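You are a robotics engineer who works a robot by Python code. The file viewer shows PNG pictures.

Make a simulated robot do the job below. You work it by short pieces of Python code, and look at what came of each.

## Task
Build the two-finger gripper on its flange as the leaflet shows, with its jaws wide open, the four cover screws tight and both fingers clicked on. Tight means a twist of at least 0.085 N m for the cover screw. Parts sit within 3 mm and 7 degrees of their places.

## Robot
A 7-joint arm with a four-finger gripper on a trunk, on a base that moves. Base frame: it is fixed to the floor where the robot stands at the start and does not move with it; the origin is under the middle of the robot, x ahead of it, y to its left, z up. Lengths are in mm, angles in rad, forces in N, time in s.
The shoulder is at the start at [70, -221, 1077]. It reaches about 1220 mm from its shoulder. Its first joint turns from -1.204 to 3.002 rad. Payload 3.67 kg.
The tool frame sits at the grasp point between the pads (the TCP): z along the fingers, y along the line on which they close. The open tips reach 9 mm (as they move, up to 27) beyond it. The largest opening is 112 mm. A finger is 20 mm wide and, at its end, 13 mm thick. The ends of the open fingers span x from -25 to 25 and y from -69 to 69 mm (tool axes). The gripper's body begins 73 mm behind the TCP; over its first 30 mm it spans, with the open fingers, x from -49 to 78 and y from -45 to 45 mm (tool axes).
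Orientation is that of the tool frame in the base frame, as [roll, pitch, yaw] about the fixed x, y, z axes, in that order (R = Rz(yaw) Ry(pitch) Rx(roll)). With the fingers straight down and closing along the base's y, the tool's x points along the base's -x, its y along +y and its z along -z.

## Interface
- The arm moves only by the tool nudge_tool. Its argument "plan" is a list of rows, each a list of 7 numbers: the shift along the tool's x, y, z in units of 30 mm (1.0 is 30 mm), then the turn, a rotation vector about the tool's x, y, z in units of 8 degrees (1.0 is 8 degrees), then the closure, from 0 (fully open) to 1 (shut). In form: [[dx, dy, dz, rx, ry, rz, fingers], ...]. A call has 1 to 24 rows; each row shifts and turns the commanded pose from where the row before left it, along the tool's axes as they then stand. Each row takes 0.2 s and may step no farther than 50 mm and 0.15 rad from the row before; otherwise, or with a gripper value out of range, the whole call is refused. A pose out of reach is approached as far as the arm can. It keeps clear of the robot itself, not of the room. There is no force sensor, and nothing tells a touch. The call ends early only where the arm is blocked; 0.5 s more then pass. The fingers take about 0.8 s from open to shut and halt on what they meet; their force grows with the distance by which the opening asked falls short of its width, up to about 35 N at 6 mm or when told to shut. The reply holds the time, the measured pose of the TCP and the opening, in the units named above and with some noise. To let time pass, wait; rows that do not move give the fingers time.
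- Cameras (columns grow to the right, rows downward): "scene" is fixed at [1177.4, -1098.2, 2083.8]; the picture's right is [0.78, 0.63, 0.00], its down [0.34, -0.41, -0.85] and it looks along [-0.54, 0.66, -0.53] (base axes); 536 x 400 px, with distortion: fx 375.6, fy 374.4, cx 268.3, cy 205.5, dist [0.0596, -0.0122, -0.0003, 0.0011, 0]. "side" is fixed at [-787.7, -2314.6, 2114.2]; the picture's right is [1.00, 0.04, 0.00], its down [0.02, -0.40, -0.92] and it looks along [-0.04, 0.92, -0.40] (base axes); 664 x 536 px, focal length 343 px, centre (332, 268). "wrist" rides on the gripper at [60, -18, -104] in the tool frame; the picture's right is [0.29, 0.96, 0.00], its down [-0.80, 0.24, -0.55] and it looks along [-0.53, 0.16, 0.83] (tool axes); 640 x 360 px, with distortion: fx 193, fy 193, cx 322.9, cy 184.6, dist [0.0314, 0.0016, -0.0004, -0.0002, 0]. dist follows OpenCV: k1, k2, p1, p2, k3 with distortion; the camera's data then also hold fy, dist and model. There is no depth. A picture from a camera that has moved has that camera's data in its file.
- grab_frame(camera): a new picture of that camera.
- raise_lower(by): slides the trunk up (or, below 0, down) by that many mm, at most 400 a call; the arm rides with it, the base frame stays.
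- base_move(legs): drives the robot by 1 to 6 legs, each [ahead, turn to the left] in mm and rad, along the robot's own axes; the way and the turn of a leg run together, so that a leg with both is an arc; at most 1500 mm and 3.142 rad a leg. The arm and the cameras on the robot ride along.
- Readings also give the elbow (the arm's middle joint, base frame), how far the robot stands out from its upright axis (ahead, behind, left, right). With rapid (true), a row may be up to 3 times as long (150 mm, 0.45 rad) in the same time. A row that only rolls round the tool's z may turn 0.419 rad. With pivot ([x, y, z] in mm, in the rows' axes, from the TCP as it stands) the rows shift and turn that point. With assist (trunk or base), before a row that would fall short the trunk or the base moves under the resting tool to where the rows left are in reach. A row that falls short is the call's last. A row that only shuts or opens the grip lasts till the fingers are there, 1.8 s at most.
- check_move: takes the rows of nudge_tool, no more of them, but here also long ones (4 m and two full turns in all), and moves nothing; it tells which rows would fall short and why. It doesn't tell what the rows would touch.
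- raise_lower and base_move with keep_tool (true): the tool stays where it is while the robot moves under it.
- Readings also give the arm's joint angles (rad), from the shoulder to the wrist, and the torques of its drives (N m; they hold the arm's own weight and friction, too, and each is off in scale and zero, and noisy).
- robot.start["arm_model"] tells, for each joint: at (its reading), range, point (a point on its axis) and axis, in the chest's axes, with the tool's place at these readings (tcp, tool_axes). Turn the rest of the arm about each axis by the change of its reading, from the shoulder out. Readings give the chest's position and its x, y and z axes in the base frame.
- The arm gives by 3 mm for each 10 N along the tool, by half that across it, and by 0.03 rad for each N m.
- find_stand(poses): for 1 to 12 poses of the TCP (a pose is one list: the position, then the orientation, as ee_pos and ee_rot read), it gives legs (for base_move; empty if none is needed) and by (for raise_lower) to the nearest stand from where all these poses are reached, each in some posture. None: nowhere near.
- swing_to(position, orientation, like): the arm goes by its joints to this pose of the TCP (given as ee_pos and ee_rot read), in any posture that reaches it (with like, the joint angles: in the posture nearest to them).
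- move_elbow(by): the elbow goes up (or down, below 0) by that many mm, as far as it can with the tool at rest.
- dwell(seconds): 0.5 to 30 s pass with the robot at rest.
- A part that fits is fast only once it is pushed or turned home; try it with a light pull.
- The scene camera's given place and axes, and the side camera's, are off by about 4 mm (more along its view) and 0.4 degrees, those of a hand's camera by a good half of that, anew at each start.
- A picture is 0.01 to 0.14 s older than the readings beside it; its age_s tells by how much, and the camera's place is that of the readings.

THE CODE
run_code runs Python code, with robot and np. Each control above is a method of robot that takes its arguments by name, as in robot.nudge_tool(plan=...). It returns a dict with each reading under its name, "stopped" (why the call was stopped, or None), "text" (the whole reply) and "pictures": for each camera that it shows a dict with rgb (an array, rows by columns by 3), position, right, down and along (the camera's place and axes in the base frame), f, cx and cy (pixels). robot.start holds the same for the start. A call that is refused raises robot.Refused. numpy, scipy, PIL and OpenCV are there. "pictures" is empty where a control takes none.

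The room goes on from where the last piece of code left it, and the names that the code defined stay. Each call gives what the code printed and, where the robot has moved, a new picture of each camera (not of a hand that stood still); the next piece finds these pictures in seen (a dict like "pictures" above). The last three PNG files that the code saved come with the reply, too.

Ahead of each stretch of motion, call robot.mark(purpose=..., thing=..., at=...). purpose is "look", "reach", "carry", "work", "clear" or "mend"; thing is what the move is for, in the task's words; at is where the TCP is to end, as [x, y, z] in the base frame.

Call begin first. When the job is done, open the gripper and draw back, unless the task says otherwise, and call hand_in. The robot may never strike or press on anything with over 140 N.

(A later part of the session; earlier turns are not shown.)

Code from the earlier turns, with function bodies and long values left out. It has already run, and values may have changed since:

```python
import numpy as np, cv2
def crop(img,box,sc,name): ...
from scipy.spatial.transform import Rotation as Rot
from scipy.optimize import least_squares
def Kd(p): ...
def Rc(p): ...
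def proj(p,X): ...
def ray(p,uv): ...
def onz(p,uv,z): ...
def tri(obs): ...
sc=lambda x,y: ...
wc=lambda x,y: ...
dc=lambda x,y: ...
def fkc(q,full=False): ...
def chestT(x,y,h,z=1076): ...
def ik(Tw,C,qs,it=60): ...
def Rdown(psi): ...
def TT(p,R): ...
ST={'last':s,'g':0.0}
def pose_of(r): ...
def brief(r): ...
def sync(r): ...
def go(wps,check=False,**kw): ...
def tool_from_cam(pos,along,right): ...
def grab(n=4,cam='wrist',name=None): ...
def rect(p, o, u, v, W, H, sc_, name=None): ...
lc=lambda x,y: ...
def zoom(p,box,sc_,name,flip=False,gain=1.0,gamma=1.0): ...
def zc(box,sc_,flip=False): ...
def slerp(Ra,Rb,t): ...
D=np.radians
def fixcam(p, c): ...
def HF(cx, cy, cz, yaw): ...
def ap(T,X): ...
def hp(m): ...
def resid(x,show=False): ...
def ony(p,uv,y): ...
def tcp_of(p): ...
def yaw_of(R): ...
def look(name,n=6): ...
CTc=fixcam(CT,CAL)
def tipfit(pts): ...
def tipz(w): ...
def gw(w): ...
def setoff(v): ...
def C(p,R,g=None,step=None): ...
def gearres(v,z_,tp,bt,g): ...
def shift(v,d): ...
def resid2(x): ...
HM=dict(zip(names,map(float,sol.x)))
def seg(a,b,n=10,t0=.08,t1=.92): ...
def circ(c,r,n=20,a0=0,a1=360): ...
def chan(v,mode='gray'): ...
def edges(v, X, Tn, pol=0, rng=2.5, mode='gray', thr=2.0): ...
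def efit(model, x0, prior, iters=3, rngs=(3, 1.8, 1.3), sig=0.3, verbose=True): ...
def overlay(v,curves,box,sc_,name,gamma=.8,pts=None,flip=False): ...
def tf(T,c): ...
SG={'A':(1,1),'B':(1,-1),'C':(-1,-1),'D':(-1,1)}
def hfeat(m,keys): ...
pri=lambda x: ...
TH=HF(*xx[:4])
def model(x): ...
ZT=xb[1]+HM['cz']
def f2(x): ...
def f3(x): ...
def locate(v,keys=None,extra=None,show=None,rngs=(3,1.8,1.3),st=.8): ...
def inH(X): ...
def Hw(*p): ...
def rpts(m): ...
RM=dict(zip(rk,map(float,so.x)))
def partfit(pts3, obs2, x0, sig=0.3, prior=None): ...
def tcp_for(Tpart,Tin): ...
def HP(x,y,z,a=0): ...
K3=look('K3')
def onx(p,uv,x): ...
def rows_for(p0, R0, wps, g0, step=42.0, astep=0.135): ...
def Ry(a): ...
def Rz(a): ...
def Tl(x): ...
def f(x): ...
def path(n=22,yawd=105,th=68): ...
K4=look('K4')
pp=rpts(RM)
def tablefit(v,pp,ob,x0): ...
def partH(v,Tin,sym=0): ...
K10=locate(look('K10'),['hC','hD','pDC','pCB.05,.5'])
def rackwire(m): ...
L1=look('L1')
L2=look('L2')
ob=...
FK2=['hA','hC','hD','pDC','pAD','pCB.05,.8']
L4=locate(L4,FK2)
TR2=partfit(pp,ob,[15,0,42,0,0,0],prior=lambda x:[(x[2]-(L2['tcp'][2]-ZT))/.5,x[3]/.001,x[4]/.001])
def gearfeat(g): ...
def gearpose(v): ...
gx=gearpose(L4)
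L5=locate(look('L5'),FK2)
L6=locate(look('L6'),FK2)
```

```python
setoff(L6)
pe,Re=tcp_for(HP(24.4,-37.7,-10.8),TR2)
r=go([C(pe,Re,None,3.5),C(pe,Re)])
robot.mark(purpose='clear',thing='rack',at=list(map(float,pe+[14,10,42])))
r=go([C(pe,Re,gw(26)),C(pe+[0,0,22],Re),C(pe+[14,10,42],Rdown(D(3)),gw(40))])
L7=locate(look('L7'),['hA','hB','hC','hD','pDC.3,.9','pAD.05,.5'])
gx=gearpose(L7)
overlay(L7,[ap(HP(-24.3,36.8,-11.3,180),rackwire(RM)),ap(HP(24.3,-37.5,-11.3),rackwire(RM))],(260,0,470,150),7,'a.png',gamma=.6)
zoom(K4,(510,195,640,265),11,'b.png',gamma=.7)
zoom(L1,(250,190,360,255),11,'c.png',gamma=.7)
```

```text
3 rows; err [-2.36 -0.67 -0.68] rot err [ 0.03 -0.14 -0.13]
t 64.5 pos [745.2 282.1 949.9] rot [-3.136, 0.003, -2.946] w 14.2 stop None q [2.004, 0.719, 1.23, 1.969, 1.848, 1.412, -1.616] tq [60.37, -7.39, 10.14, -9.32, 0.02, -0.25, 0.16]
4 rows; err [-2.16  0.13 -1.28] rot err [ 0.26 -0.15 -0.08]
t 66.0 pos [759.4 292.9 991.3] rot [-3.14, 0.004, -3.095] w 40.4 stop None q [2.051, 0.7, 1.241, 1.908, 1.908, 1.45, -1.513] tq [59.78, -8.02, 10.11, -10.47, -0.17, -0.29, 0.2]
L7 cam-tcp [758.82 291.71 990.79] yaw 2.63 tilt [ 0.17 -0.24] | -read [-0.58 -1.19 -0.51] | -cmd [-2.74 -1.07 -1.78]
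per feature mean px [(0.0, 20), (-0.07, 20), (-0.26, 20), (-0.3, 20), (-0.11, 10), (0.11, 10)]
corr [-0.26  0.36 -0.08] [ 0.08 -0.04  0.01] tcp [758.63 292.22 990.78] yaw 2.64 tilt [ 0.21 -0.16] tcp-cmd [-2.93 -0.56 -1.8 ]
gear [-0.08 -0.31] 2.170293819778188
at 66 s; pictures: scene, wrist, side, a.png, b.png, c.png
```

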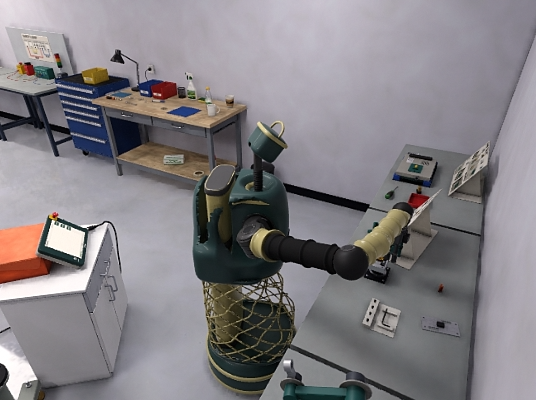

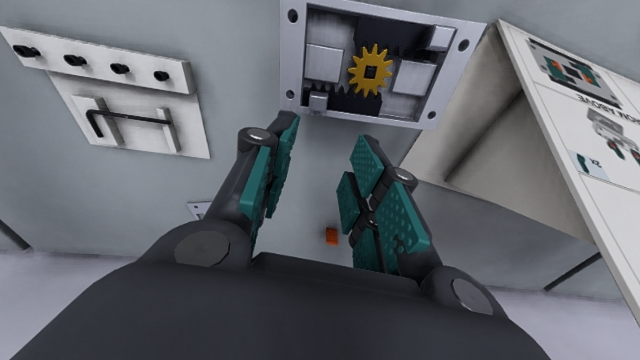

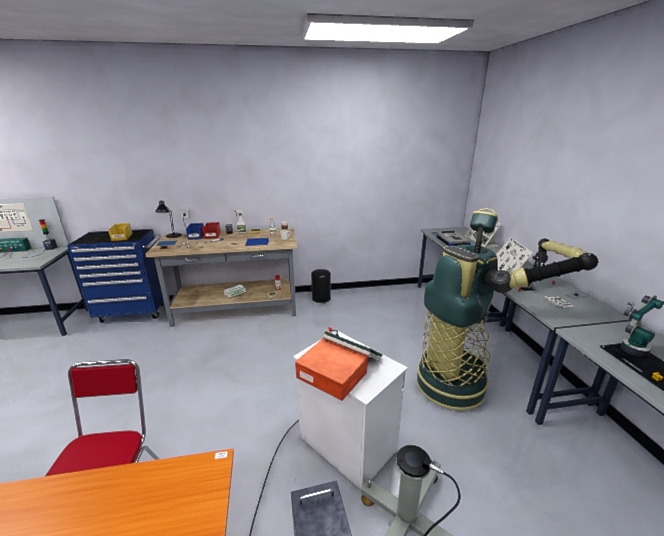

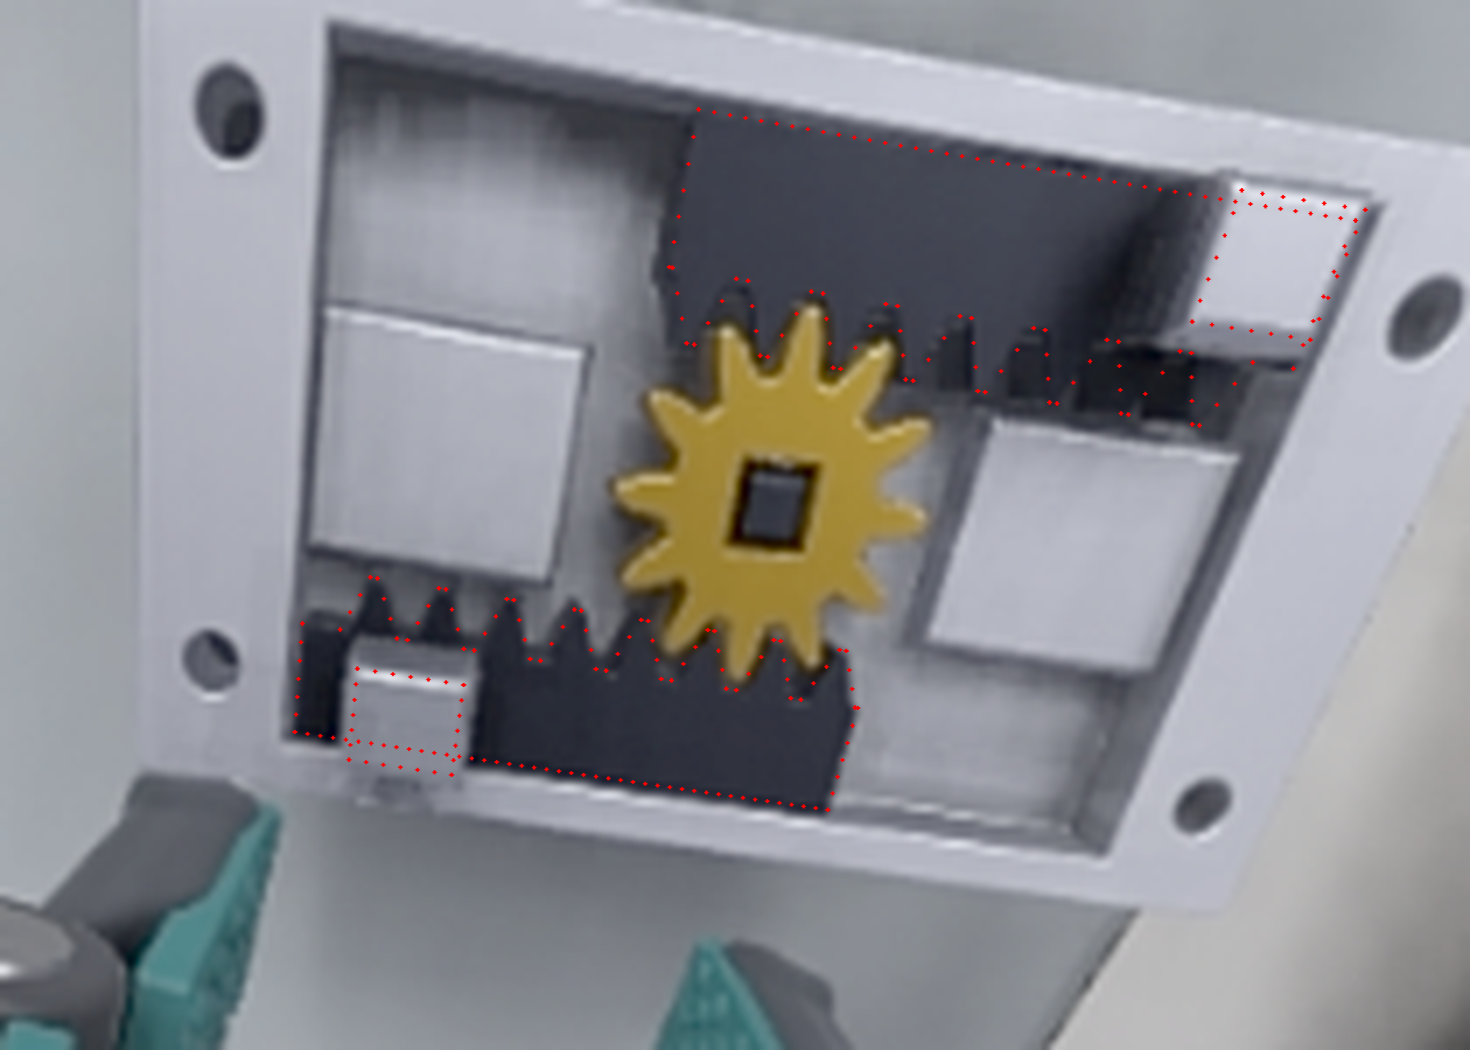

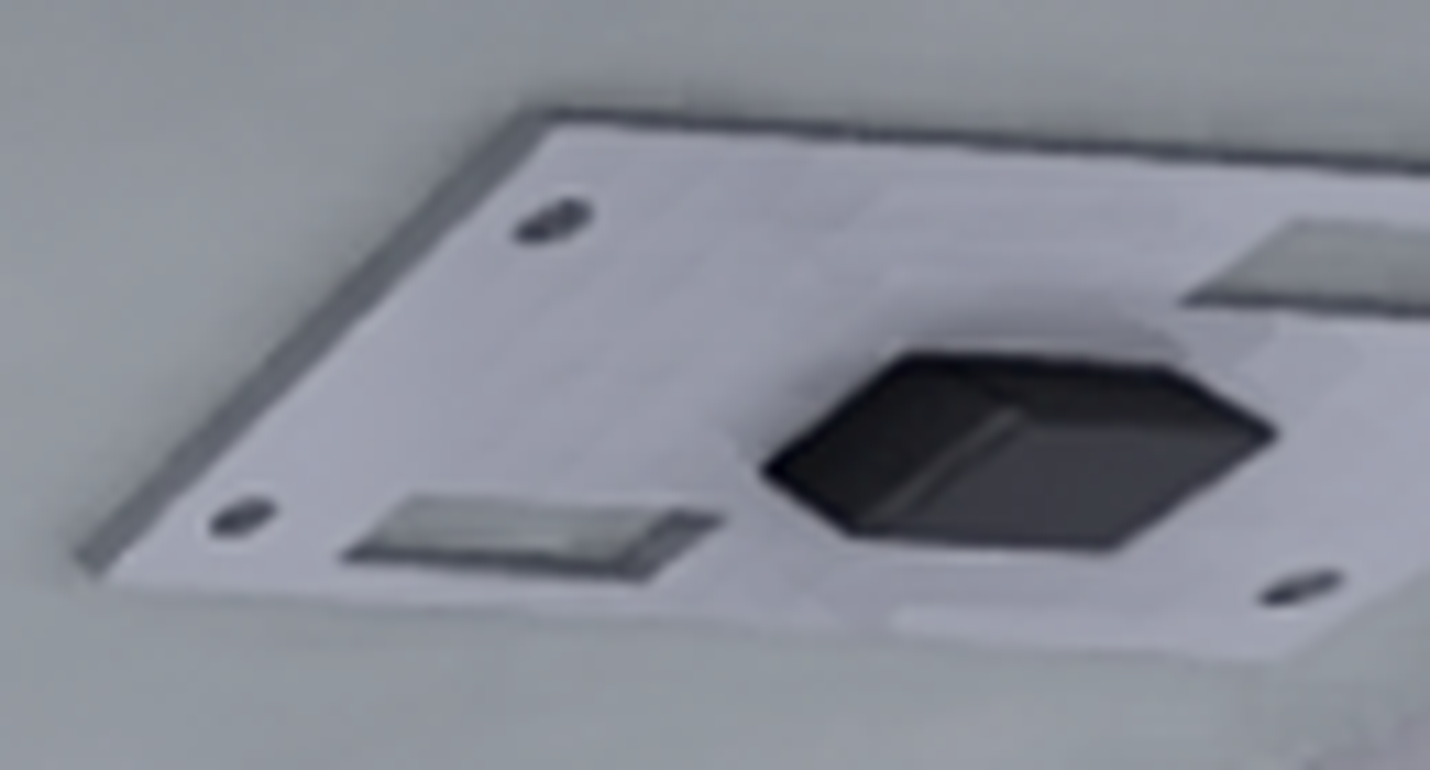

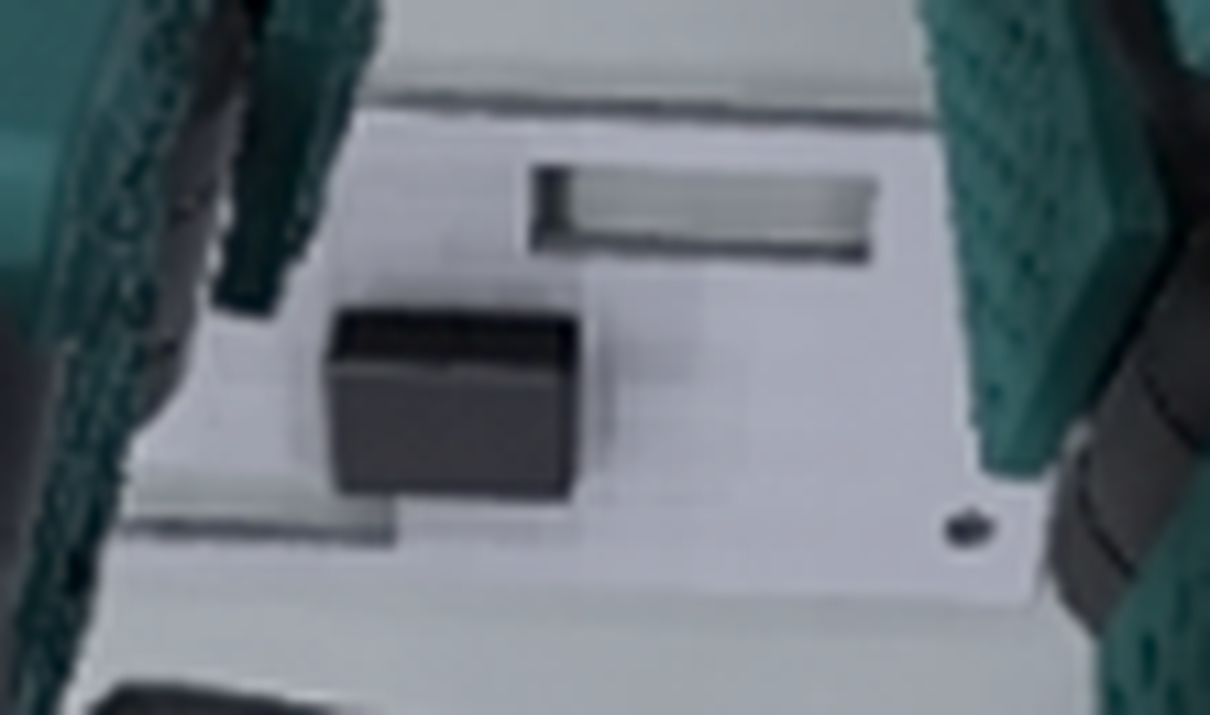

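```python
cb=zc((510,195,640,265),11);cc=zc((250,190,360,255),11)
ck=['cx','cy','yaw','th','ox','oy','sx0','sx1','sy0','sy1','bx','by','bh']
def cpts(m):
    d={}
    for k,(a,b) in SG.items():
        d['h'+k]=(a*HM['hx'],b*HM['hy'],m['th']);d['o'+k]=(a*m['ox'],b*m['oy'],m['th']);d['u'+k]=(a*m['ox'],b*m['oy'],0)
        d['b'+k]=(a*m['bx'],b*m['by'],m['th']);d['t'+k]=(a*(m['bx']-.4),b*(m['by']-.4),m['bh']-.4)
    for n,sg in(('B',1),('D',-1)):
        for i in(0,1):
            for j in(0,1):d['s%s%d%d'%(n,i,j)]=(sg*m['sx%d'%i],-sg*m['sy%d'%j],m['th'])
    return d
# cover frame: +y toward base +x end, +x toward base -y side
co=[(0,k,cb(*v)) for k,v in dict(hC=(553,221),hB=(242,518),hA=(1302,588),oC=(552,125),uC=(530,103),oB=(100,580),uB=(72,555),oA=(1275,660),sB01=(412,495),sB11=(337,562),sB10=(650,583),sB00=(730,516),sD10=(1297,218),sD00=(1178,303),bC=(905,350),bB=(758,468),bD=(1168,365),tD=(1280,434),tA=(1120,550),tB=(852,538)).items()]
co+=[(1,k,cc(*v)) for k,v in dict(hA=(969,528),oA=(1030,603),sD10=(532,162),sD00=(528,252),sD11=(878,180),sD01=(870,265),sB10=(395,548),bC=(338,308),bD=(582,316),tA=(570,502),tB=(338,493)).items()]
def f(x):
    m=dict(zip(ck,x));T=HF(x[0],x[1],ZT,x[2]);p_=cpts(m);vs=[shift(K4,x[13:19]),shift(L1,x[19:25])]
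    return np.r_[np.concatenate([(proj(vs[i],ap(T,p_[k]))[0]-uv)/.4 for i,k,uv in co]),(x[13:].reshape(-1,6)/[1,1,1,.003,.003,.003]).ravel()]
so=least_squares(f,np.r_[1035,178,D(-64),3,36,69,17.5,31,7,45,11,13.5,15,np.zeros(12)],x_scale='jac')
CM=dict(zip(ck,map(float,so.x)));print({k:round(v,2) for k,v in CM.items()},np.degrees(so.x[2]),np.abs(so.fun).max());print(so.x[13:].reshape(-1,6))
```

```text
{'cx': 1036.67, 'cy': 182.83, 'yaw': -1.15, 'th': 3.34, 'ox': 36.61, 'oy': 69.94, 'sx0': 18.31, 'sx1': 30.59, 'sy0': 8.29, 'sy1': 45.18, 'bx': 9.81, 'by': 13.62, 'bh': 13.84} -65.8708545348808 2.477670927487736
[[ 1.36  0.07  0.27 -0.   -0.    0.  ]
 [-1.36 -0.07  1.53 -0.   -0.   -0.  ]]
at 66 s; pictures: none, as the robot has not moved
```

```python
setoff(L7)
Rcv=Rdown(CM['yaw']+np.pi/2)
robot.mark(purpose='reach',thing='cover',at=[CM['cx'],CM['cy'],854])
r=go([C((900,235,965),slerp(ST['R'],Rcv,.6)),C((1010,190,912),Rcv),C((CM['cx'],CM['cy'],888),Rcv,None,20)])
C1=look('C1')
zoom(C1,(240,20,410,240),5,'a.png',gamma=.7)
```

```text
10 rows; err [-0.99 -1.98 -0.2 ] rot err [ 0.29 -0.02  0.03]
t 68.6 pos [1038.6  181.4  889.6] rot [3.139, -0.001, -2.718] w 40.4 stop None q [1.855, 0.806, 1.182, 1.415, 1.796, 1.426, -2.461] tq [67.75, -7.61, 10.36, -7.8, -0.09, -0.41, 0.13]
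C1 cam-tcp [1038.79  182.08  888.12] yaw 24.21 tilt [-0.2  -0.02] | -read [ 0.19  0.68 -1.48] | -cmd [-0.81 -1.31 -1.68]
at 69 s; pictures: scene, wrist, side, a.png
```

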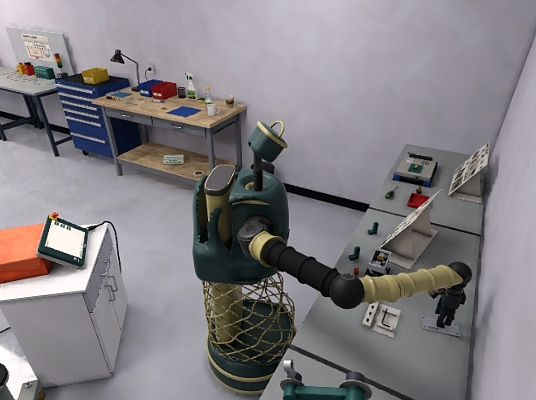

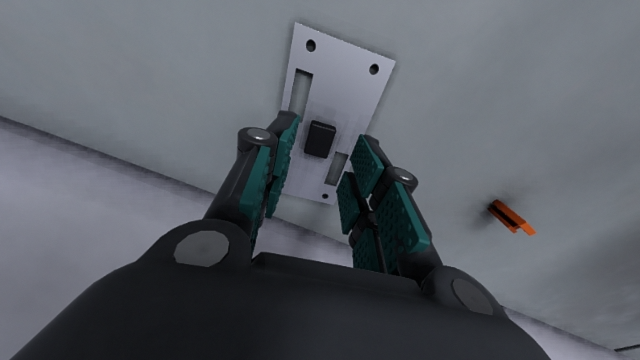

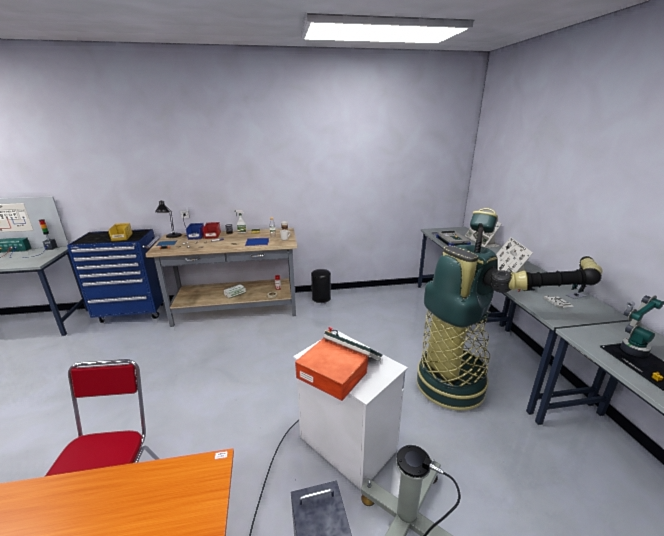

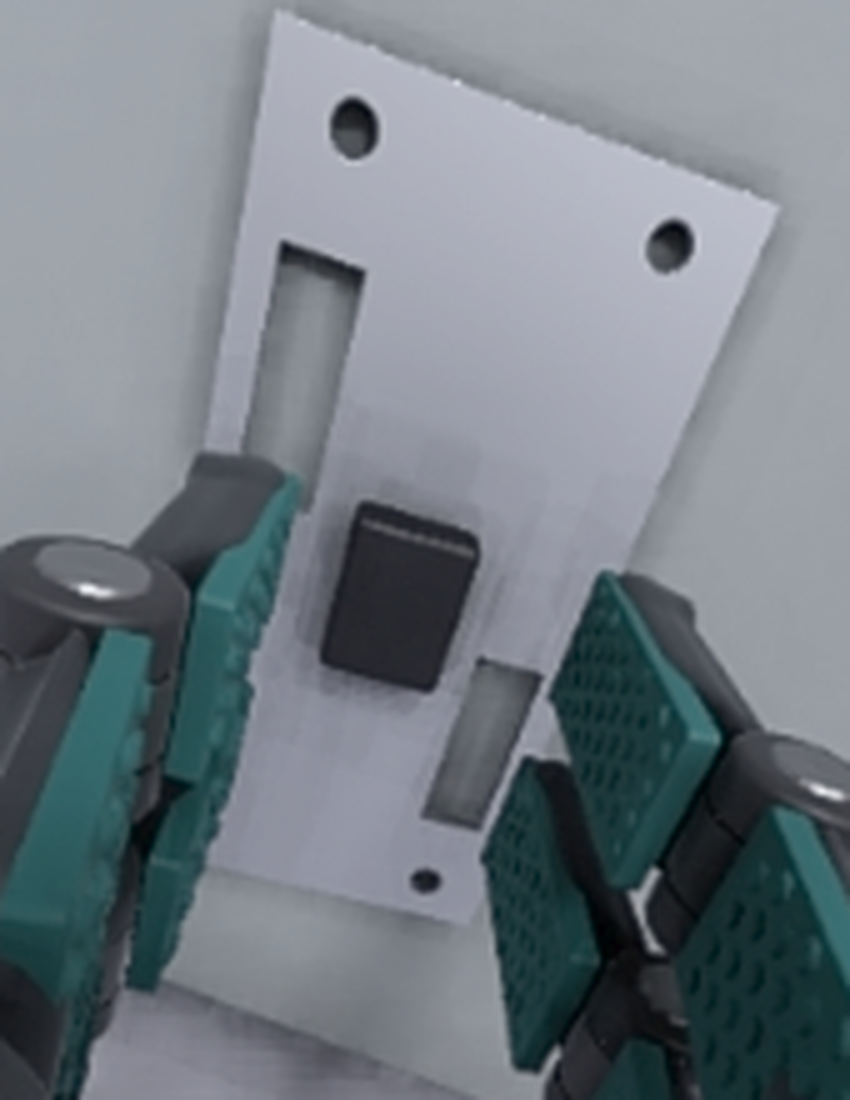

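```python
c1z=zc((240,20,410,240),5);p_=cpts(CM)
xc=tablefit(C1,p_,[(k,c1z(*v)) for k,v in dict(hB=(354,128),hC=(669,246),hD=(426,880),oB=(277,8),oC=(781,208)).items()],[CM['cx'],CM['cy'],CM['yaw']])
def cfeat(m,keys):
    out=[];z=m['th']
    for k in keys:
        if k[0]=='h':sx,sy=SG[k[1]];out.append((circ((sx*HM['hx'],sy*HM['hy'],z),m['hr']),1))
        elif k[0]=='o':
            a=SG[k[1]];b=SG[k[2]];t=k[3:].split(',') if len(k)>3 else(.05,.95)
            out.append((seg((a[0]*m['ox'],a[1]*m['oy'],z),(b[0]*m['ox'],b[1]*m['oy'],z),12,float(t[0]),float(t[1])),-1))
        elif k[0]=='s':
            sg=1 if k[1]=='B' else -1;c={'i':[(0,0),(0,1)],'e':[(0,1),(1,1)],'o':[(1,1),(1,0)],'n':[(1,0),(0,0)]}[k[2]];t=k[3:].split(',') if len(k)>3 else(.12,.88)
            a,b=[(sg*m['sx%d'%i],-sg*m['sy%d'%j],z) for i,j in c]
            out.append((seg(a,b,8,float(t[0]),float(t[1])),1))
    return out
CM['hr']=3.0
ck2=['cx','cy','yaw','ox','oy','sx0','sx1','sy0','sy1','hr'];CM.update(cx=xc[0],cy=xc[1],yaw=xc[2])
CK=['hB','hC','hD','oCB','oBA.03,.3','oDC.6,.97','sBi.3,.9','sBe','sBo.1,.6','sDi','sDe','sDo','sDn']
def model(x):
    m=dict(CM);m.update(zip(ck2,x));T=HF(x[0],x[1],ZT,x[2]);v=shift(C1,np.r_[0,0,x[10],x[11:13],0])
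    return [(v,*tf(T,c),0 if c[0].shape[0]==12 else pol,'gray') for c,pol in cfeat(m,CK)]
x,sd,M=efit(model,[CM[k] for k in ck2]+[0,0,0],lambda x:[x[10]/1.,x[11]/.002,x[12]/.002],rngs=(2,1.5,1.2))
CM.update(zip(ck2,map(float,x)));print({k:round(CM[k],2) for k in ck2},np.degrees(x[2]),x[10:])
C1c=shift(C1,np.r_[0,0,x[10],x[11:13],0]);C1c['tcp'],C1c['R']=tcp_of(shift(C1['raw'],np.r_[0,0,x[10],x[11:13],0]))
TC=HF(CM['cx'],CM['cy'],ZT,CM['yaw'])
print(ap(np.linalg.inv(TC),onz(C1c,[c1z(319,663),c1z(434,693),c1z(481,553),c1z(360,520)],ZT+13.6)))
overlay(C1c,[a[1] for a in model(x)],(270,10,410,210),6,'a.png',gamma=.7)
```

```text
[1039.02  180.71] -65.962414742016 [[-0.2   0.45 -0.25 -0.37  0.34]
 [ 0.41  0.7   1.33 -0.65 -0.72]]
per feature mean px [(-0.04, 20), (-0.02, 20), (0.11, 20), (-0.0, 12), (0.03, 12), (-0.04, 12), (0.0, 8), (0.03, 8), (-0.03, 8), (0.0, 8), (-0.06, 8), (0.04, 8), (-0.0, 8)]
{'cx': 1038.93, 'cy': 180.83, 'yaw': -1.15, 'ox': 36.74, 'oy': 69.52, 'sx0': 17.79, 'sx1': 30.95, 'sy0': 7.96, 'sy1': 45.16, 'hr': 3.33} -65.90885293008613 [ 1.38  0.   -0.  ]
[[ 10.36  13.11  13.6 ]
 [-10.49  12.82  13.6 ]
 [-10.32 -13.25  13.6 ]
 [  9.87 -12.69  13.6 ]]
at 69 s; pictures: a.png
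```

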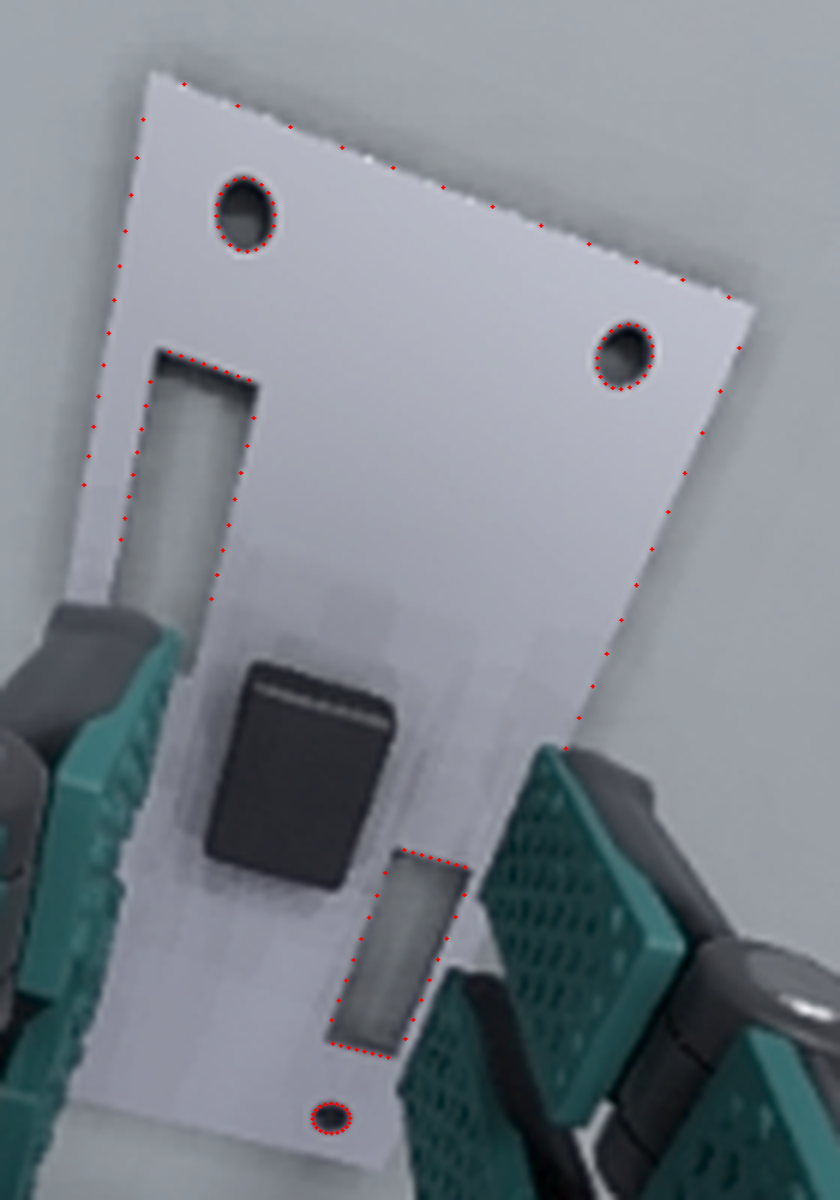

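```python
setoff(C1c)
Rcv=Rdown(CM['yaw']+np.pi/2);pk=np.array([CM['cx'],CM['cy'],853.3])
r=go([C(pk+[0,0,12],Rcv,gw(30)),C(pk,Rcv),C(pk,Rcv,1.0),C(pk,Rcv,1.0)])
C2=look('C2')
robot.mark(purpose='carry',thing='cover',at=list(map(float,Hw(0,0,33))))
r=go([C(pk+[0,0,12],Rcv)])
C3=look('C3')
def inhand(v,featf,T0,prior,rngs=(3,2,1.3),box=None,name='a.png',sc_=6):
    c=dict(CTc);c['rgb']=v['rgb']
    def T_(x):
        T=T0.copy();T[:3,:3]=Rot.from_rotvec(x[3:6]).as_matrix()@T0[:3,:3];T[:3,3]=T0[:3,3]+x[:3];return T
    model=lambda x:[(c,*tf(T_(x),f_),pol,mode) for f_,pol,mode in featf]
    x,sd,M=efit(model,np.zeros(6),lambda x:x/prior,rngs=rngs)
    T=T_(x);print('in tool',T[:3,3],'drot',np.degrees(x[3:]),'sd',sd[:3],np.degrees(sd[3:]))
    if box:overlay(c,[a[1] for a in model(x)],box,sc_,name,gamma=.7)
    return T
CK2=['hB','hC','oCB','oBA.03,.25','oDC.65,.97','sBi.5,.9','sBe','sBo.1,.5']
CF=lambda keys:[(c,0 if c[0].shape[0]==12 else pol,'gray') for c,pol in cfeat(CM,keys)]
T0c=np.linalg.inv(TT(pk,Rcv))@TC
Tc2=inhand(C2,CF(CK2),T0c,np.array([2,.3,1.5,.005,.005,.01]))
Tc=inhand(C3,CF(CK2),T0c,np.array([2,.3,1.5,.005,.005,.01]),box=(260,10,430,250),sc_=5)
```

```text
4 rows; err [-1.54  0.71  0.16] rot err [-0.08 -0.04  0.15]
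t 70.1 pos [1038.1  182.8  853.7] rot [-3.137, -0.001, -2.718] w 22.0 stop None q [1.824, 0.806, 1.169, 1.421, 1.775, 1.389, -2.452] tq [68.62, -6.6, 10.82, -8.19, -0.04, -0.25, 0.25]
C2 cam-tcp [1038.37  182.35  852.09] yaw 24.19 tilt [ 0.17 -0.36] | -read [ 0.27 -0.45 -1.61] | -cmd [-1.27  0.26 -1.45]
1 rows; err [-0.64  1.11 -2.24] rot err [-0.08 -0.04  0.15]
t 70.8 pos [1039.   183.2  863.3] rot [-3.137, -0.001, -2.718] w 22.0 stop None q [1.836, 0.805, 1.171, 1.419, 1.78, 1.401, -2.456] tq [69.91, -8.03, 11.18, -7.56, 0.01, -0.16, 0.11]
C3 cam-tcp [1039.7   182.06  862.93] yaw 24.12 tilt [-0.   -0.38] | -read [ 0.7  -1.14 -0.37] | -cmd [ 0.06 -0.03 -2.61]
per feature mean px [(-0.14, 20), (-0.11, 20), (0.02, 12), (-0.03, 12), (-0.0, 12), (0.05, 8), (-0.11, 8), (0.02, 8)]
in tool [-0.31  0.01 32.64] drot [-0.1   0.06  0.01] sd [0.03 0.05 0.24] [0.22 0.24 0.05]
per feature mean px [(-0.2, 20), (-0.15, 20), (0.06, 12), (-0.09, 12), (-0.02, 12), (0.19, 8), (-0.06, 8), (0.3, 8)]
in tool [-0.29  0.05 32.69] drot [-0.12  0.08 -0.02] sd [0.03 0.05 0.25] [0.22 0.24 0.05]
at 71 s; pictures: scene, wrist, side, a.png
```

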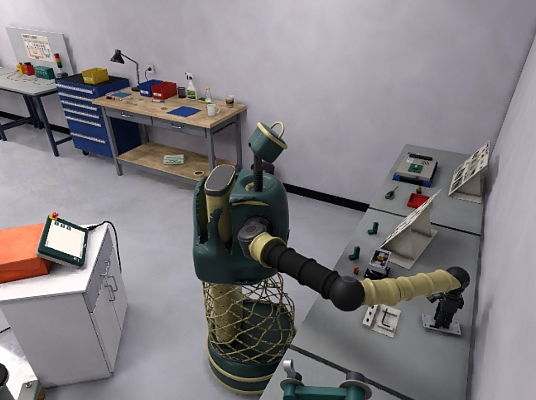

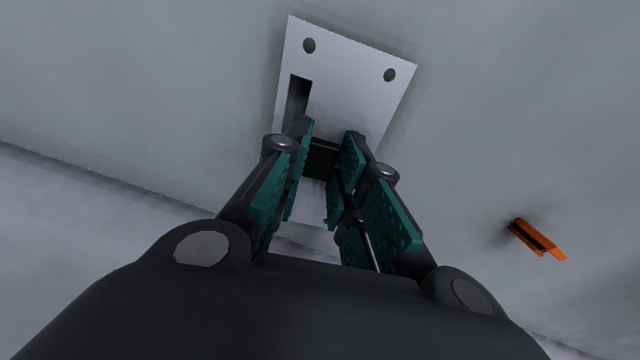

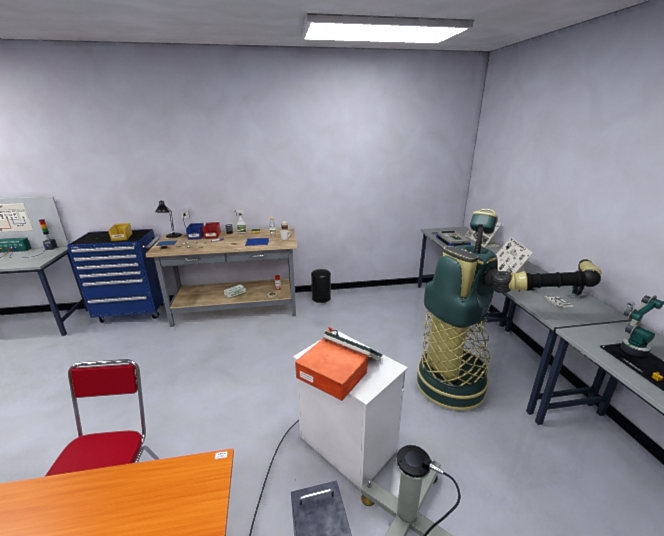

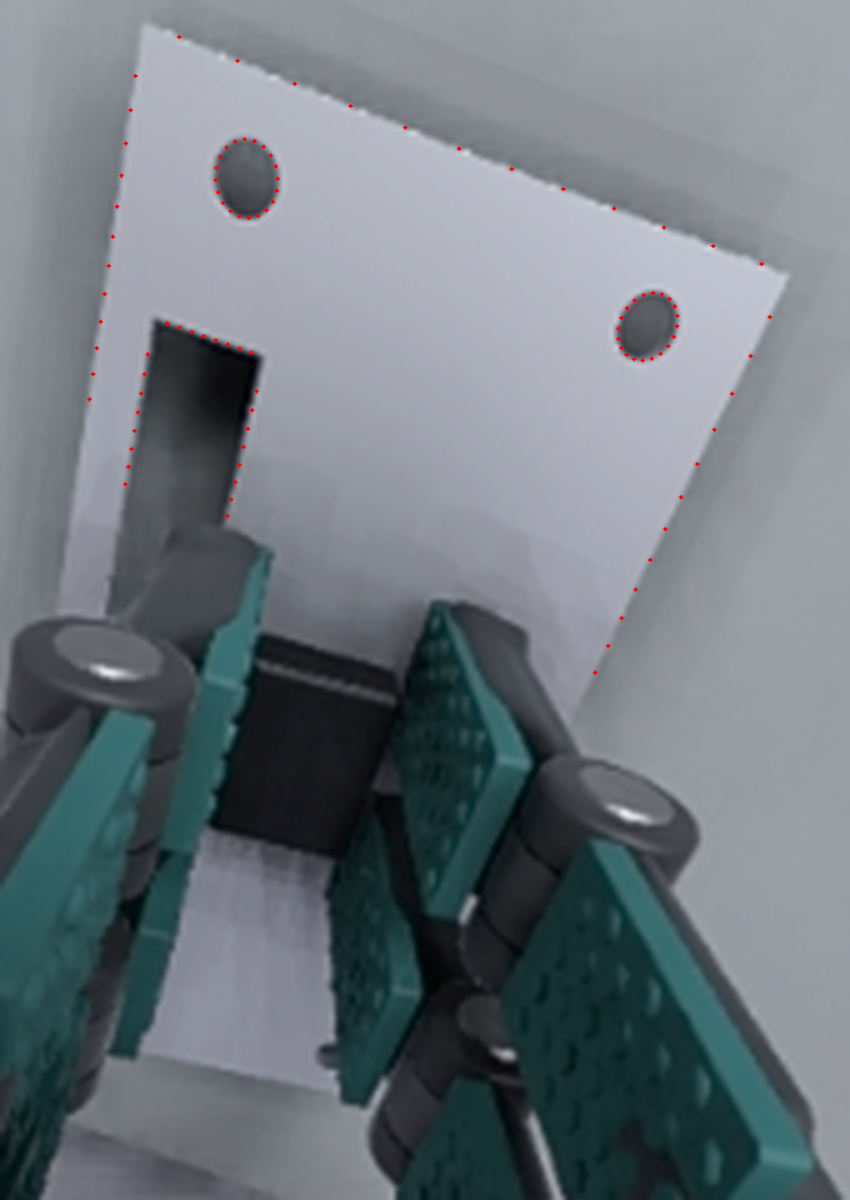

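```python
ST['dp']=np.array([2.0,0,1.2]);ST['dR']=np.eye(3)
p1,Rk=tcp_for(HP(0,-24,25,180),Tc);print(p1,yaw_of(Rk))
r=go([C(pk+[-6,0,50],Rcv,None,20),C((940,205,965),slerp(Rcv,Rk,.35),None,32),C((800,250,988),slerp(Rcv,Rk,.85),None,32),C(p1+[20,-6,8],Rk,None,30),C(p1,Rk)])
C4=look('C4')
zoom(C4,(240,0,440,150),7,'a.png',gamma=.8)
```

```text
[704.12 288.74 975.17] -78.56170579125741
18 rows; err [-1.52  0.16 -0.77] rot err [ 0.3  -0.21 -0.02]
t 74.8 pos [704.6 288.9 975.6] rot [3.139, -0.003, 1.77] w 22.0 stop None q [2.138, 0.67, 1.138, 2.025, 1.944, 1.335, -0.007] tq [57.87, -6.72, 10.14, -11.49, -0.13, -0.28, 0.09]
C4 cam-tcp [704.02 288.65 973.53] yaw -78.8 tilt [-0.11  0.22] | -read [-0.58 -0.25 -2.07] | -cmd [-2.1  -0.09 -2.84]
at 75 s; pictures: scene, wrist, side, a.png
```

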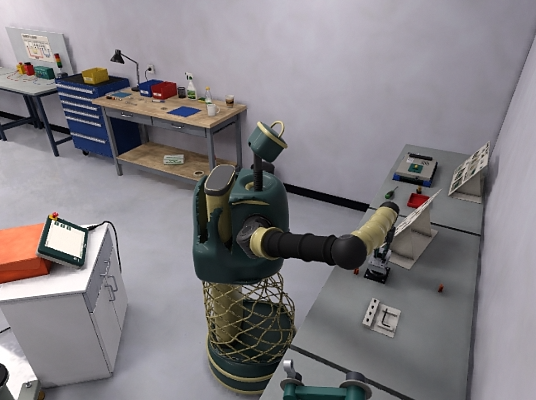

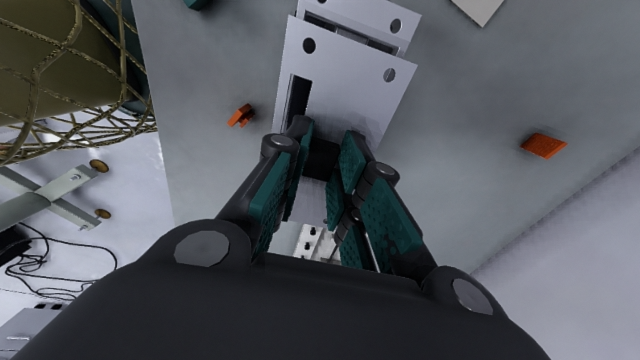

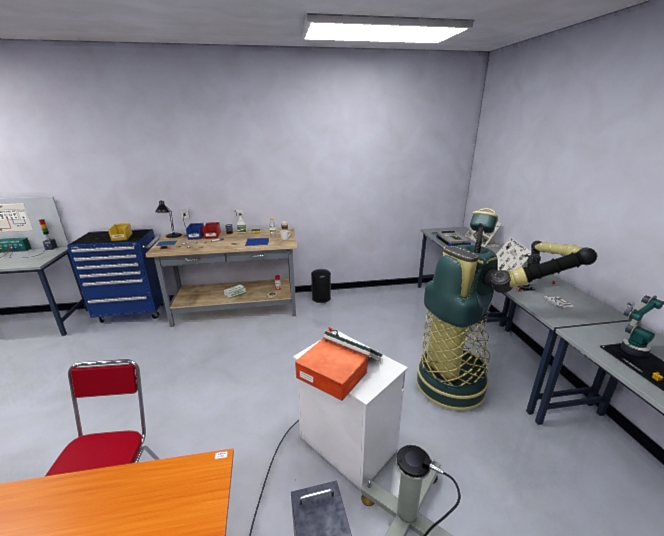

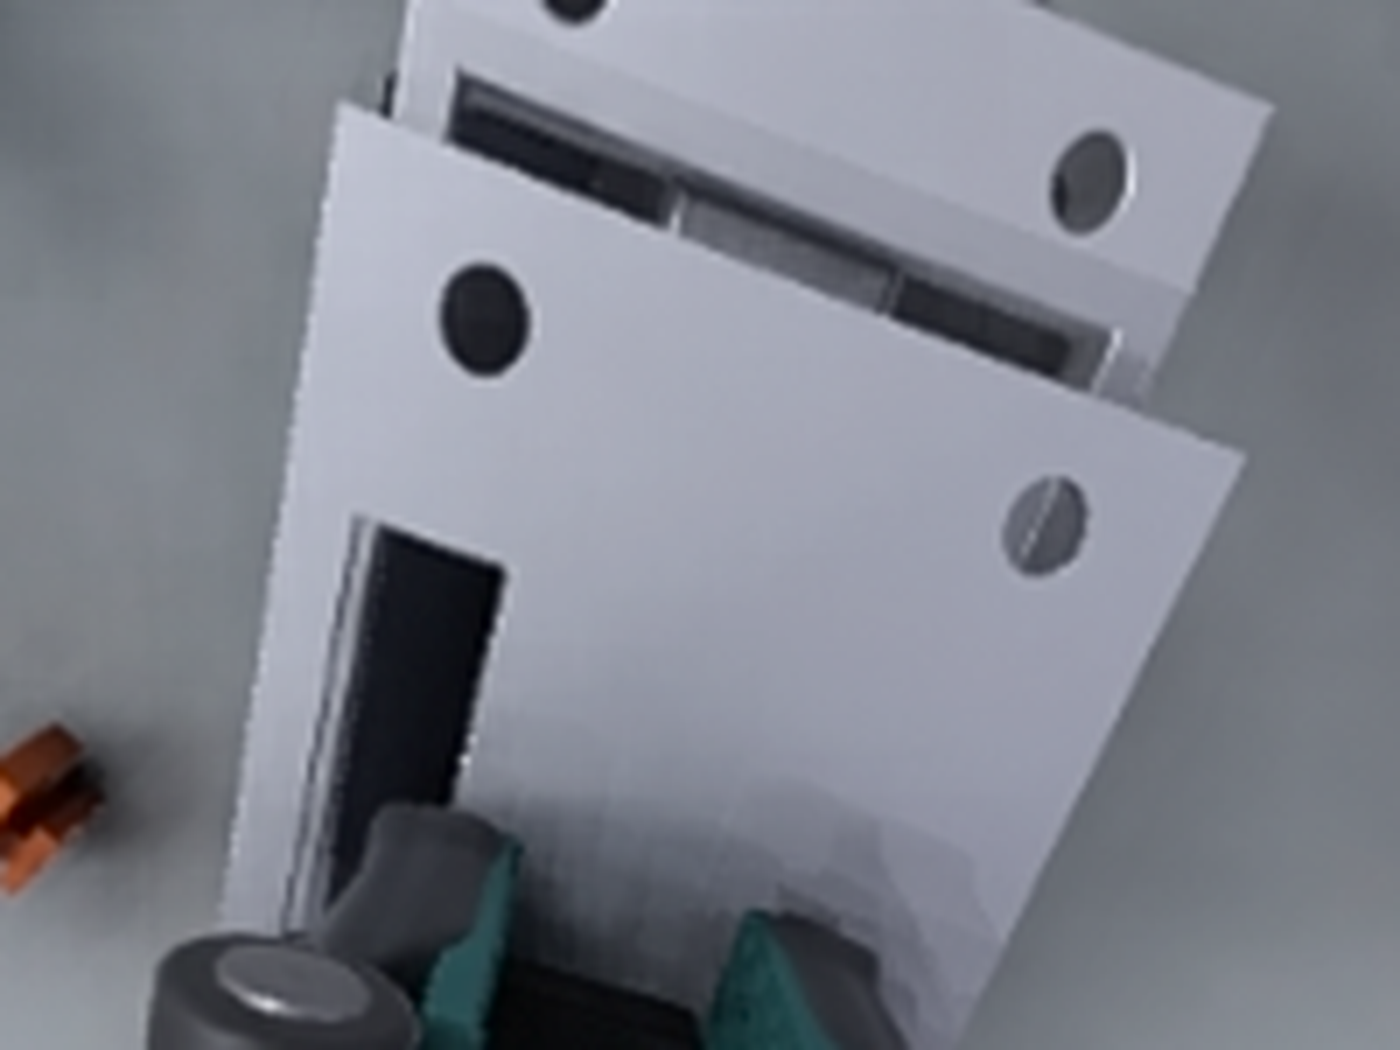

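```python
HM.update(ox=36.7,oy=69.5)
def oedge(a,b,n=10):return (seg((*a,0),(*b,0),n),-1)
ox,oy=HM['ox'],HM['oy']
C4=locate(C4,['hA','pAD.05,.95'],extra=[oedge((ox,48),(ox,oy),6),oedge((ox,oy),(16,oy),6),oedge((-ox,58),(-ox,48),4),(circ((-HM['hx'],HM['hy'],0),HM['hr'],8,210,330),1)],show=(270,0,440,80))
Tc_=inhand(C4,CF(['hB','oCB.05,.12','oBA.03,.25','oDC.65,.97']),Tc,np.array([.5,.3,.5,.002,.002,.005]))
partH(C4,Tc);setoff(C4)
r=go([C(*tcp_for(HP(0,0,18.5,180),Tc),None,13)])
C5=look('C5');partH(C5,Tc)
def postfeat(x,y,z,a=0,keys='NEWS',inset=1.3):
    T=HF(x,y,0,D(a));px,py=RM['px']-inset,RM['py']-inset;c={'A':(px,py,z),'B':(px,-py,z),'C':(-px,-py,z),'D':(-px,py,z)}
    return [(tf(T,seg(c[p],c[q],6,.15,.85)),-1) for k,(p,q) in dict(E='BA',N='AD',W='DC',S='CB').items() if k in keys]
overlay(C5,[ap(TH,c[0]) for c,_ in postfeat(-24.3,36.6,14.9)+hfeat(HM,['hA','hD'])],(280,25,410,125),11,'a.png',gamma=.7)
```

```text
per feature mean px [(-0.28, 20), (-0.21, 10), (-0.04, 6), (0.21, 6), (0.01, 2), (-0.08, 4)]
corr [ 0.15 -0.91  1.26] [-0.02 -0.03  0.12] tcp [704.34 287.77 974.83] yaw -78.67 tilt [-0.08  0.21] tcp-cmd [-1.78 -0.97 -1.54]
per feature mean px [(-0.16, 20), (-0.01, 12), (-0.02, 12), (0.02, 12)]
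in tool [-0.34 -0.01 32.47] drot [0.02 0.02 0.02] sd [0.03 0.06 0.16] [0.11 0.11 0.06]
part in housing [  0.07 -24.82  24.65] rpy [ -0.3    0.08 179.89]
2 rows; err [-0.74 -1.12 -1.51] rot err [-0.04  0.07 -0.2 ]
t 75.6 pos [700.4 312.1 968.7] rot [-3.137, 0.007, 1.769] w 22.0 stop None q [2.121, 0.614, 1.141, 1.986, 1.951, 1.328, 0.007] tq [59.22, -7.13, 10.23, -11.64, -0.04, -0.32, 0.19]
C5 cam-tcp [699.37 313.11 969.74] yaw -78.68 tilt [-0.25 -0.27] | -read [-1.03  1.01  1.04] | -cmd [-1.77 -0.12 -0.48]
part in housing [ 0.08  0.75 19.57] rpy [  0.14  -0.18 179.88]
at 76 s; pictures: scene, wrist, side, ov.png, a.png
```

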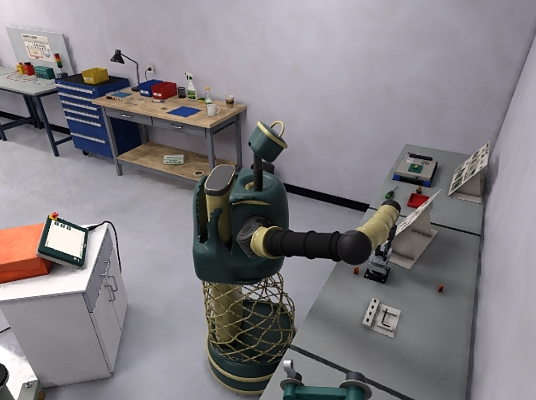

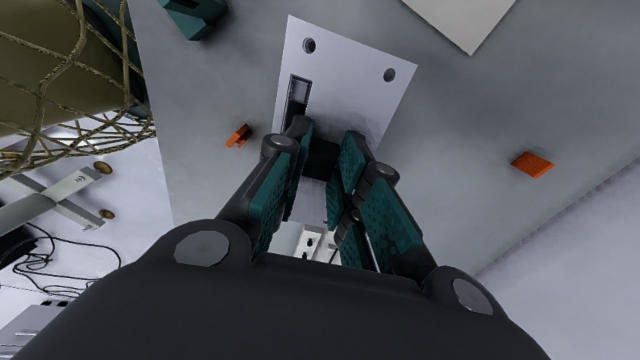

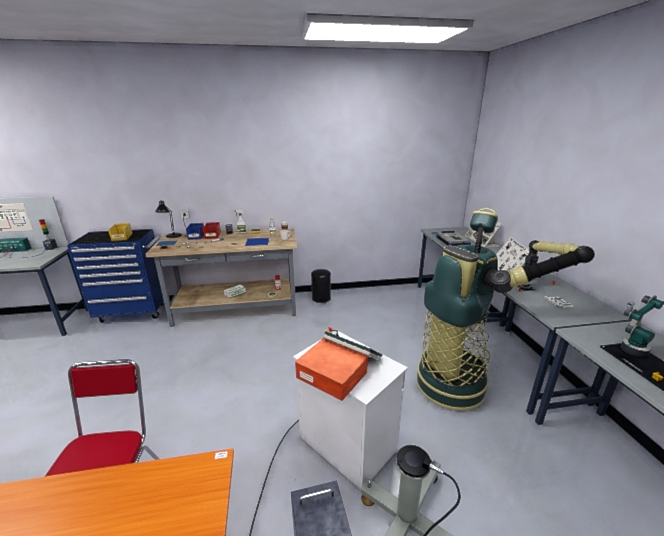

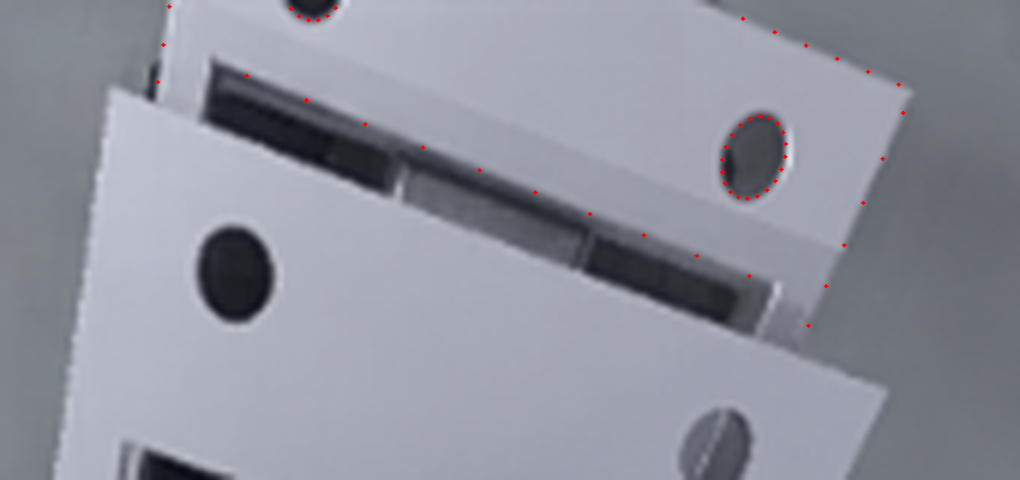

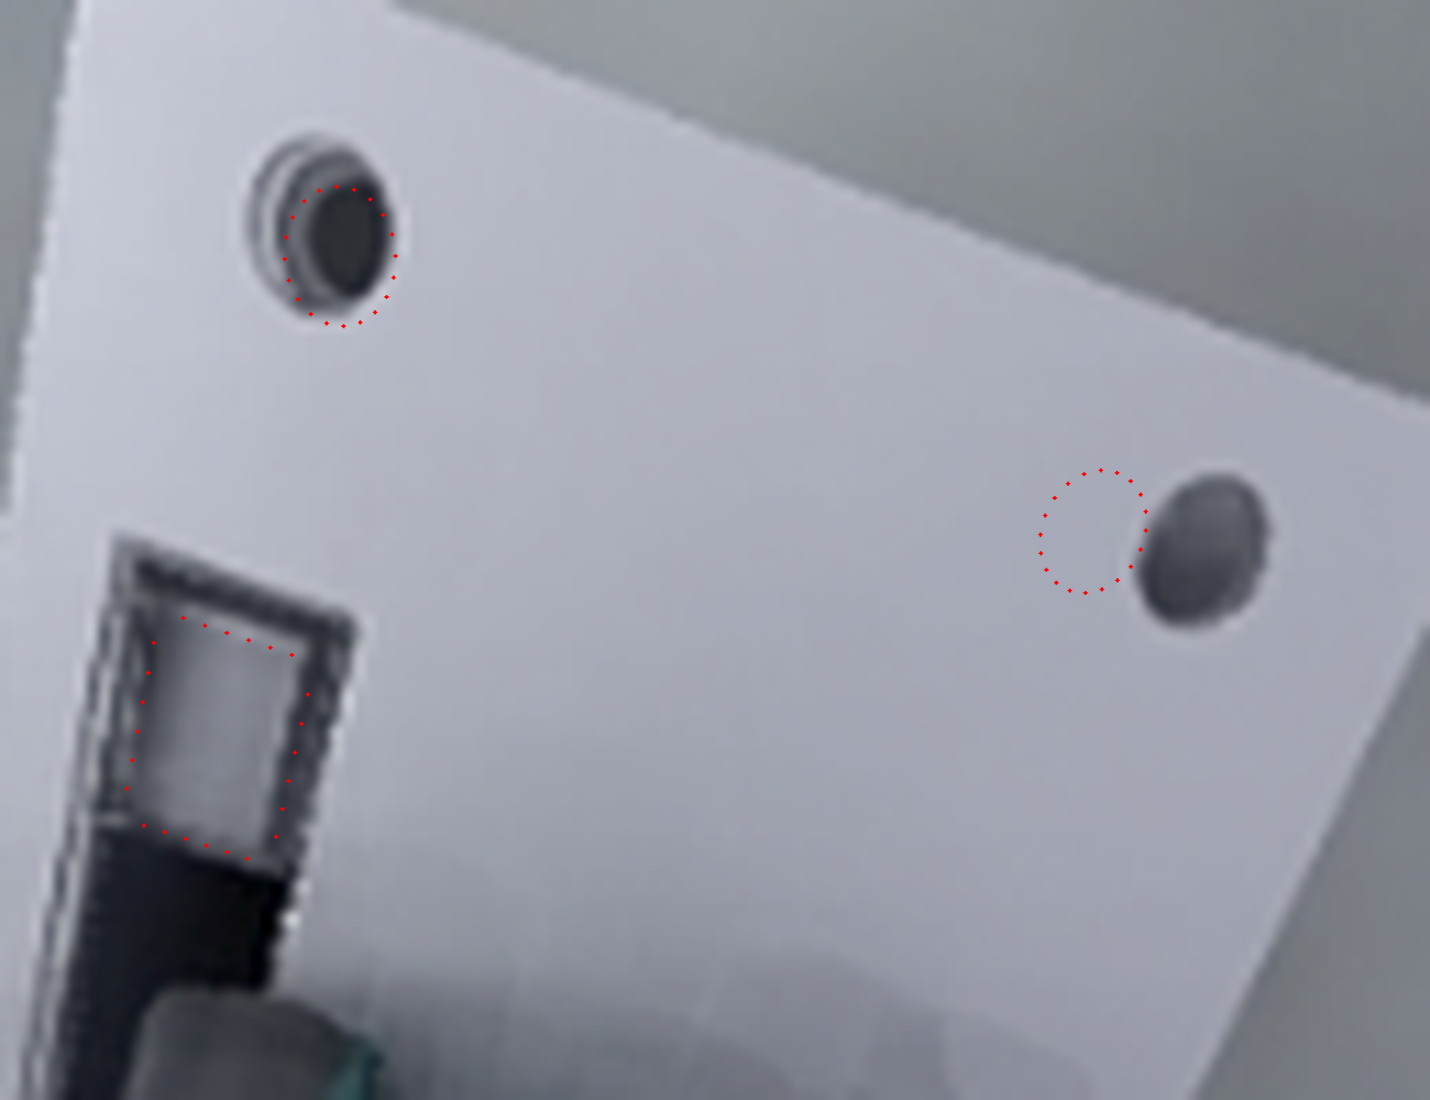

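```python
r=go([(ST['p']+[0,0,-15],None,None,4)])
C6=look('C6');partH(C6,Tc)
overlay(C6,[ap(TH,c[0]) for c,_ in postfeat(-24.3,36.6,14.9)+hfeat(HM,['hA','hD'])],(280,25,410,125),11,'a.png',gamma=.7)
```

```text
4 rows; err [-1.44 -0.12 -1.11] rot err [-0.08 -0.   -0.14]
t 76.6 pos [699.7 313.1 954.1] rot [-3.138, 0.008, 1.77] w 22.0 stop None q [2.107, 0.611, 1.129, 1.995, 1.934, 1.309, 0.016] tq [61.39, -5.65, 10.08, -12.4, -0.04, -0.34, 0.36]
C6 cam-tcp [700.22 314.23 953.14] yaw -78.62 tilt [-0.26 -0.39] | -read [ 0.52  1.13 -0.96] | -cmd [-0.92  1.01 -2.07]
part in housing [1.11 1.62 2.98] rpy [  0.25  -0.21 179.94]
at 77 s; pictures: scene, wrist, side, a.png
```

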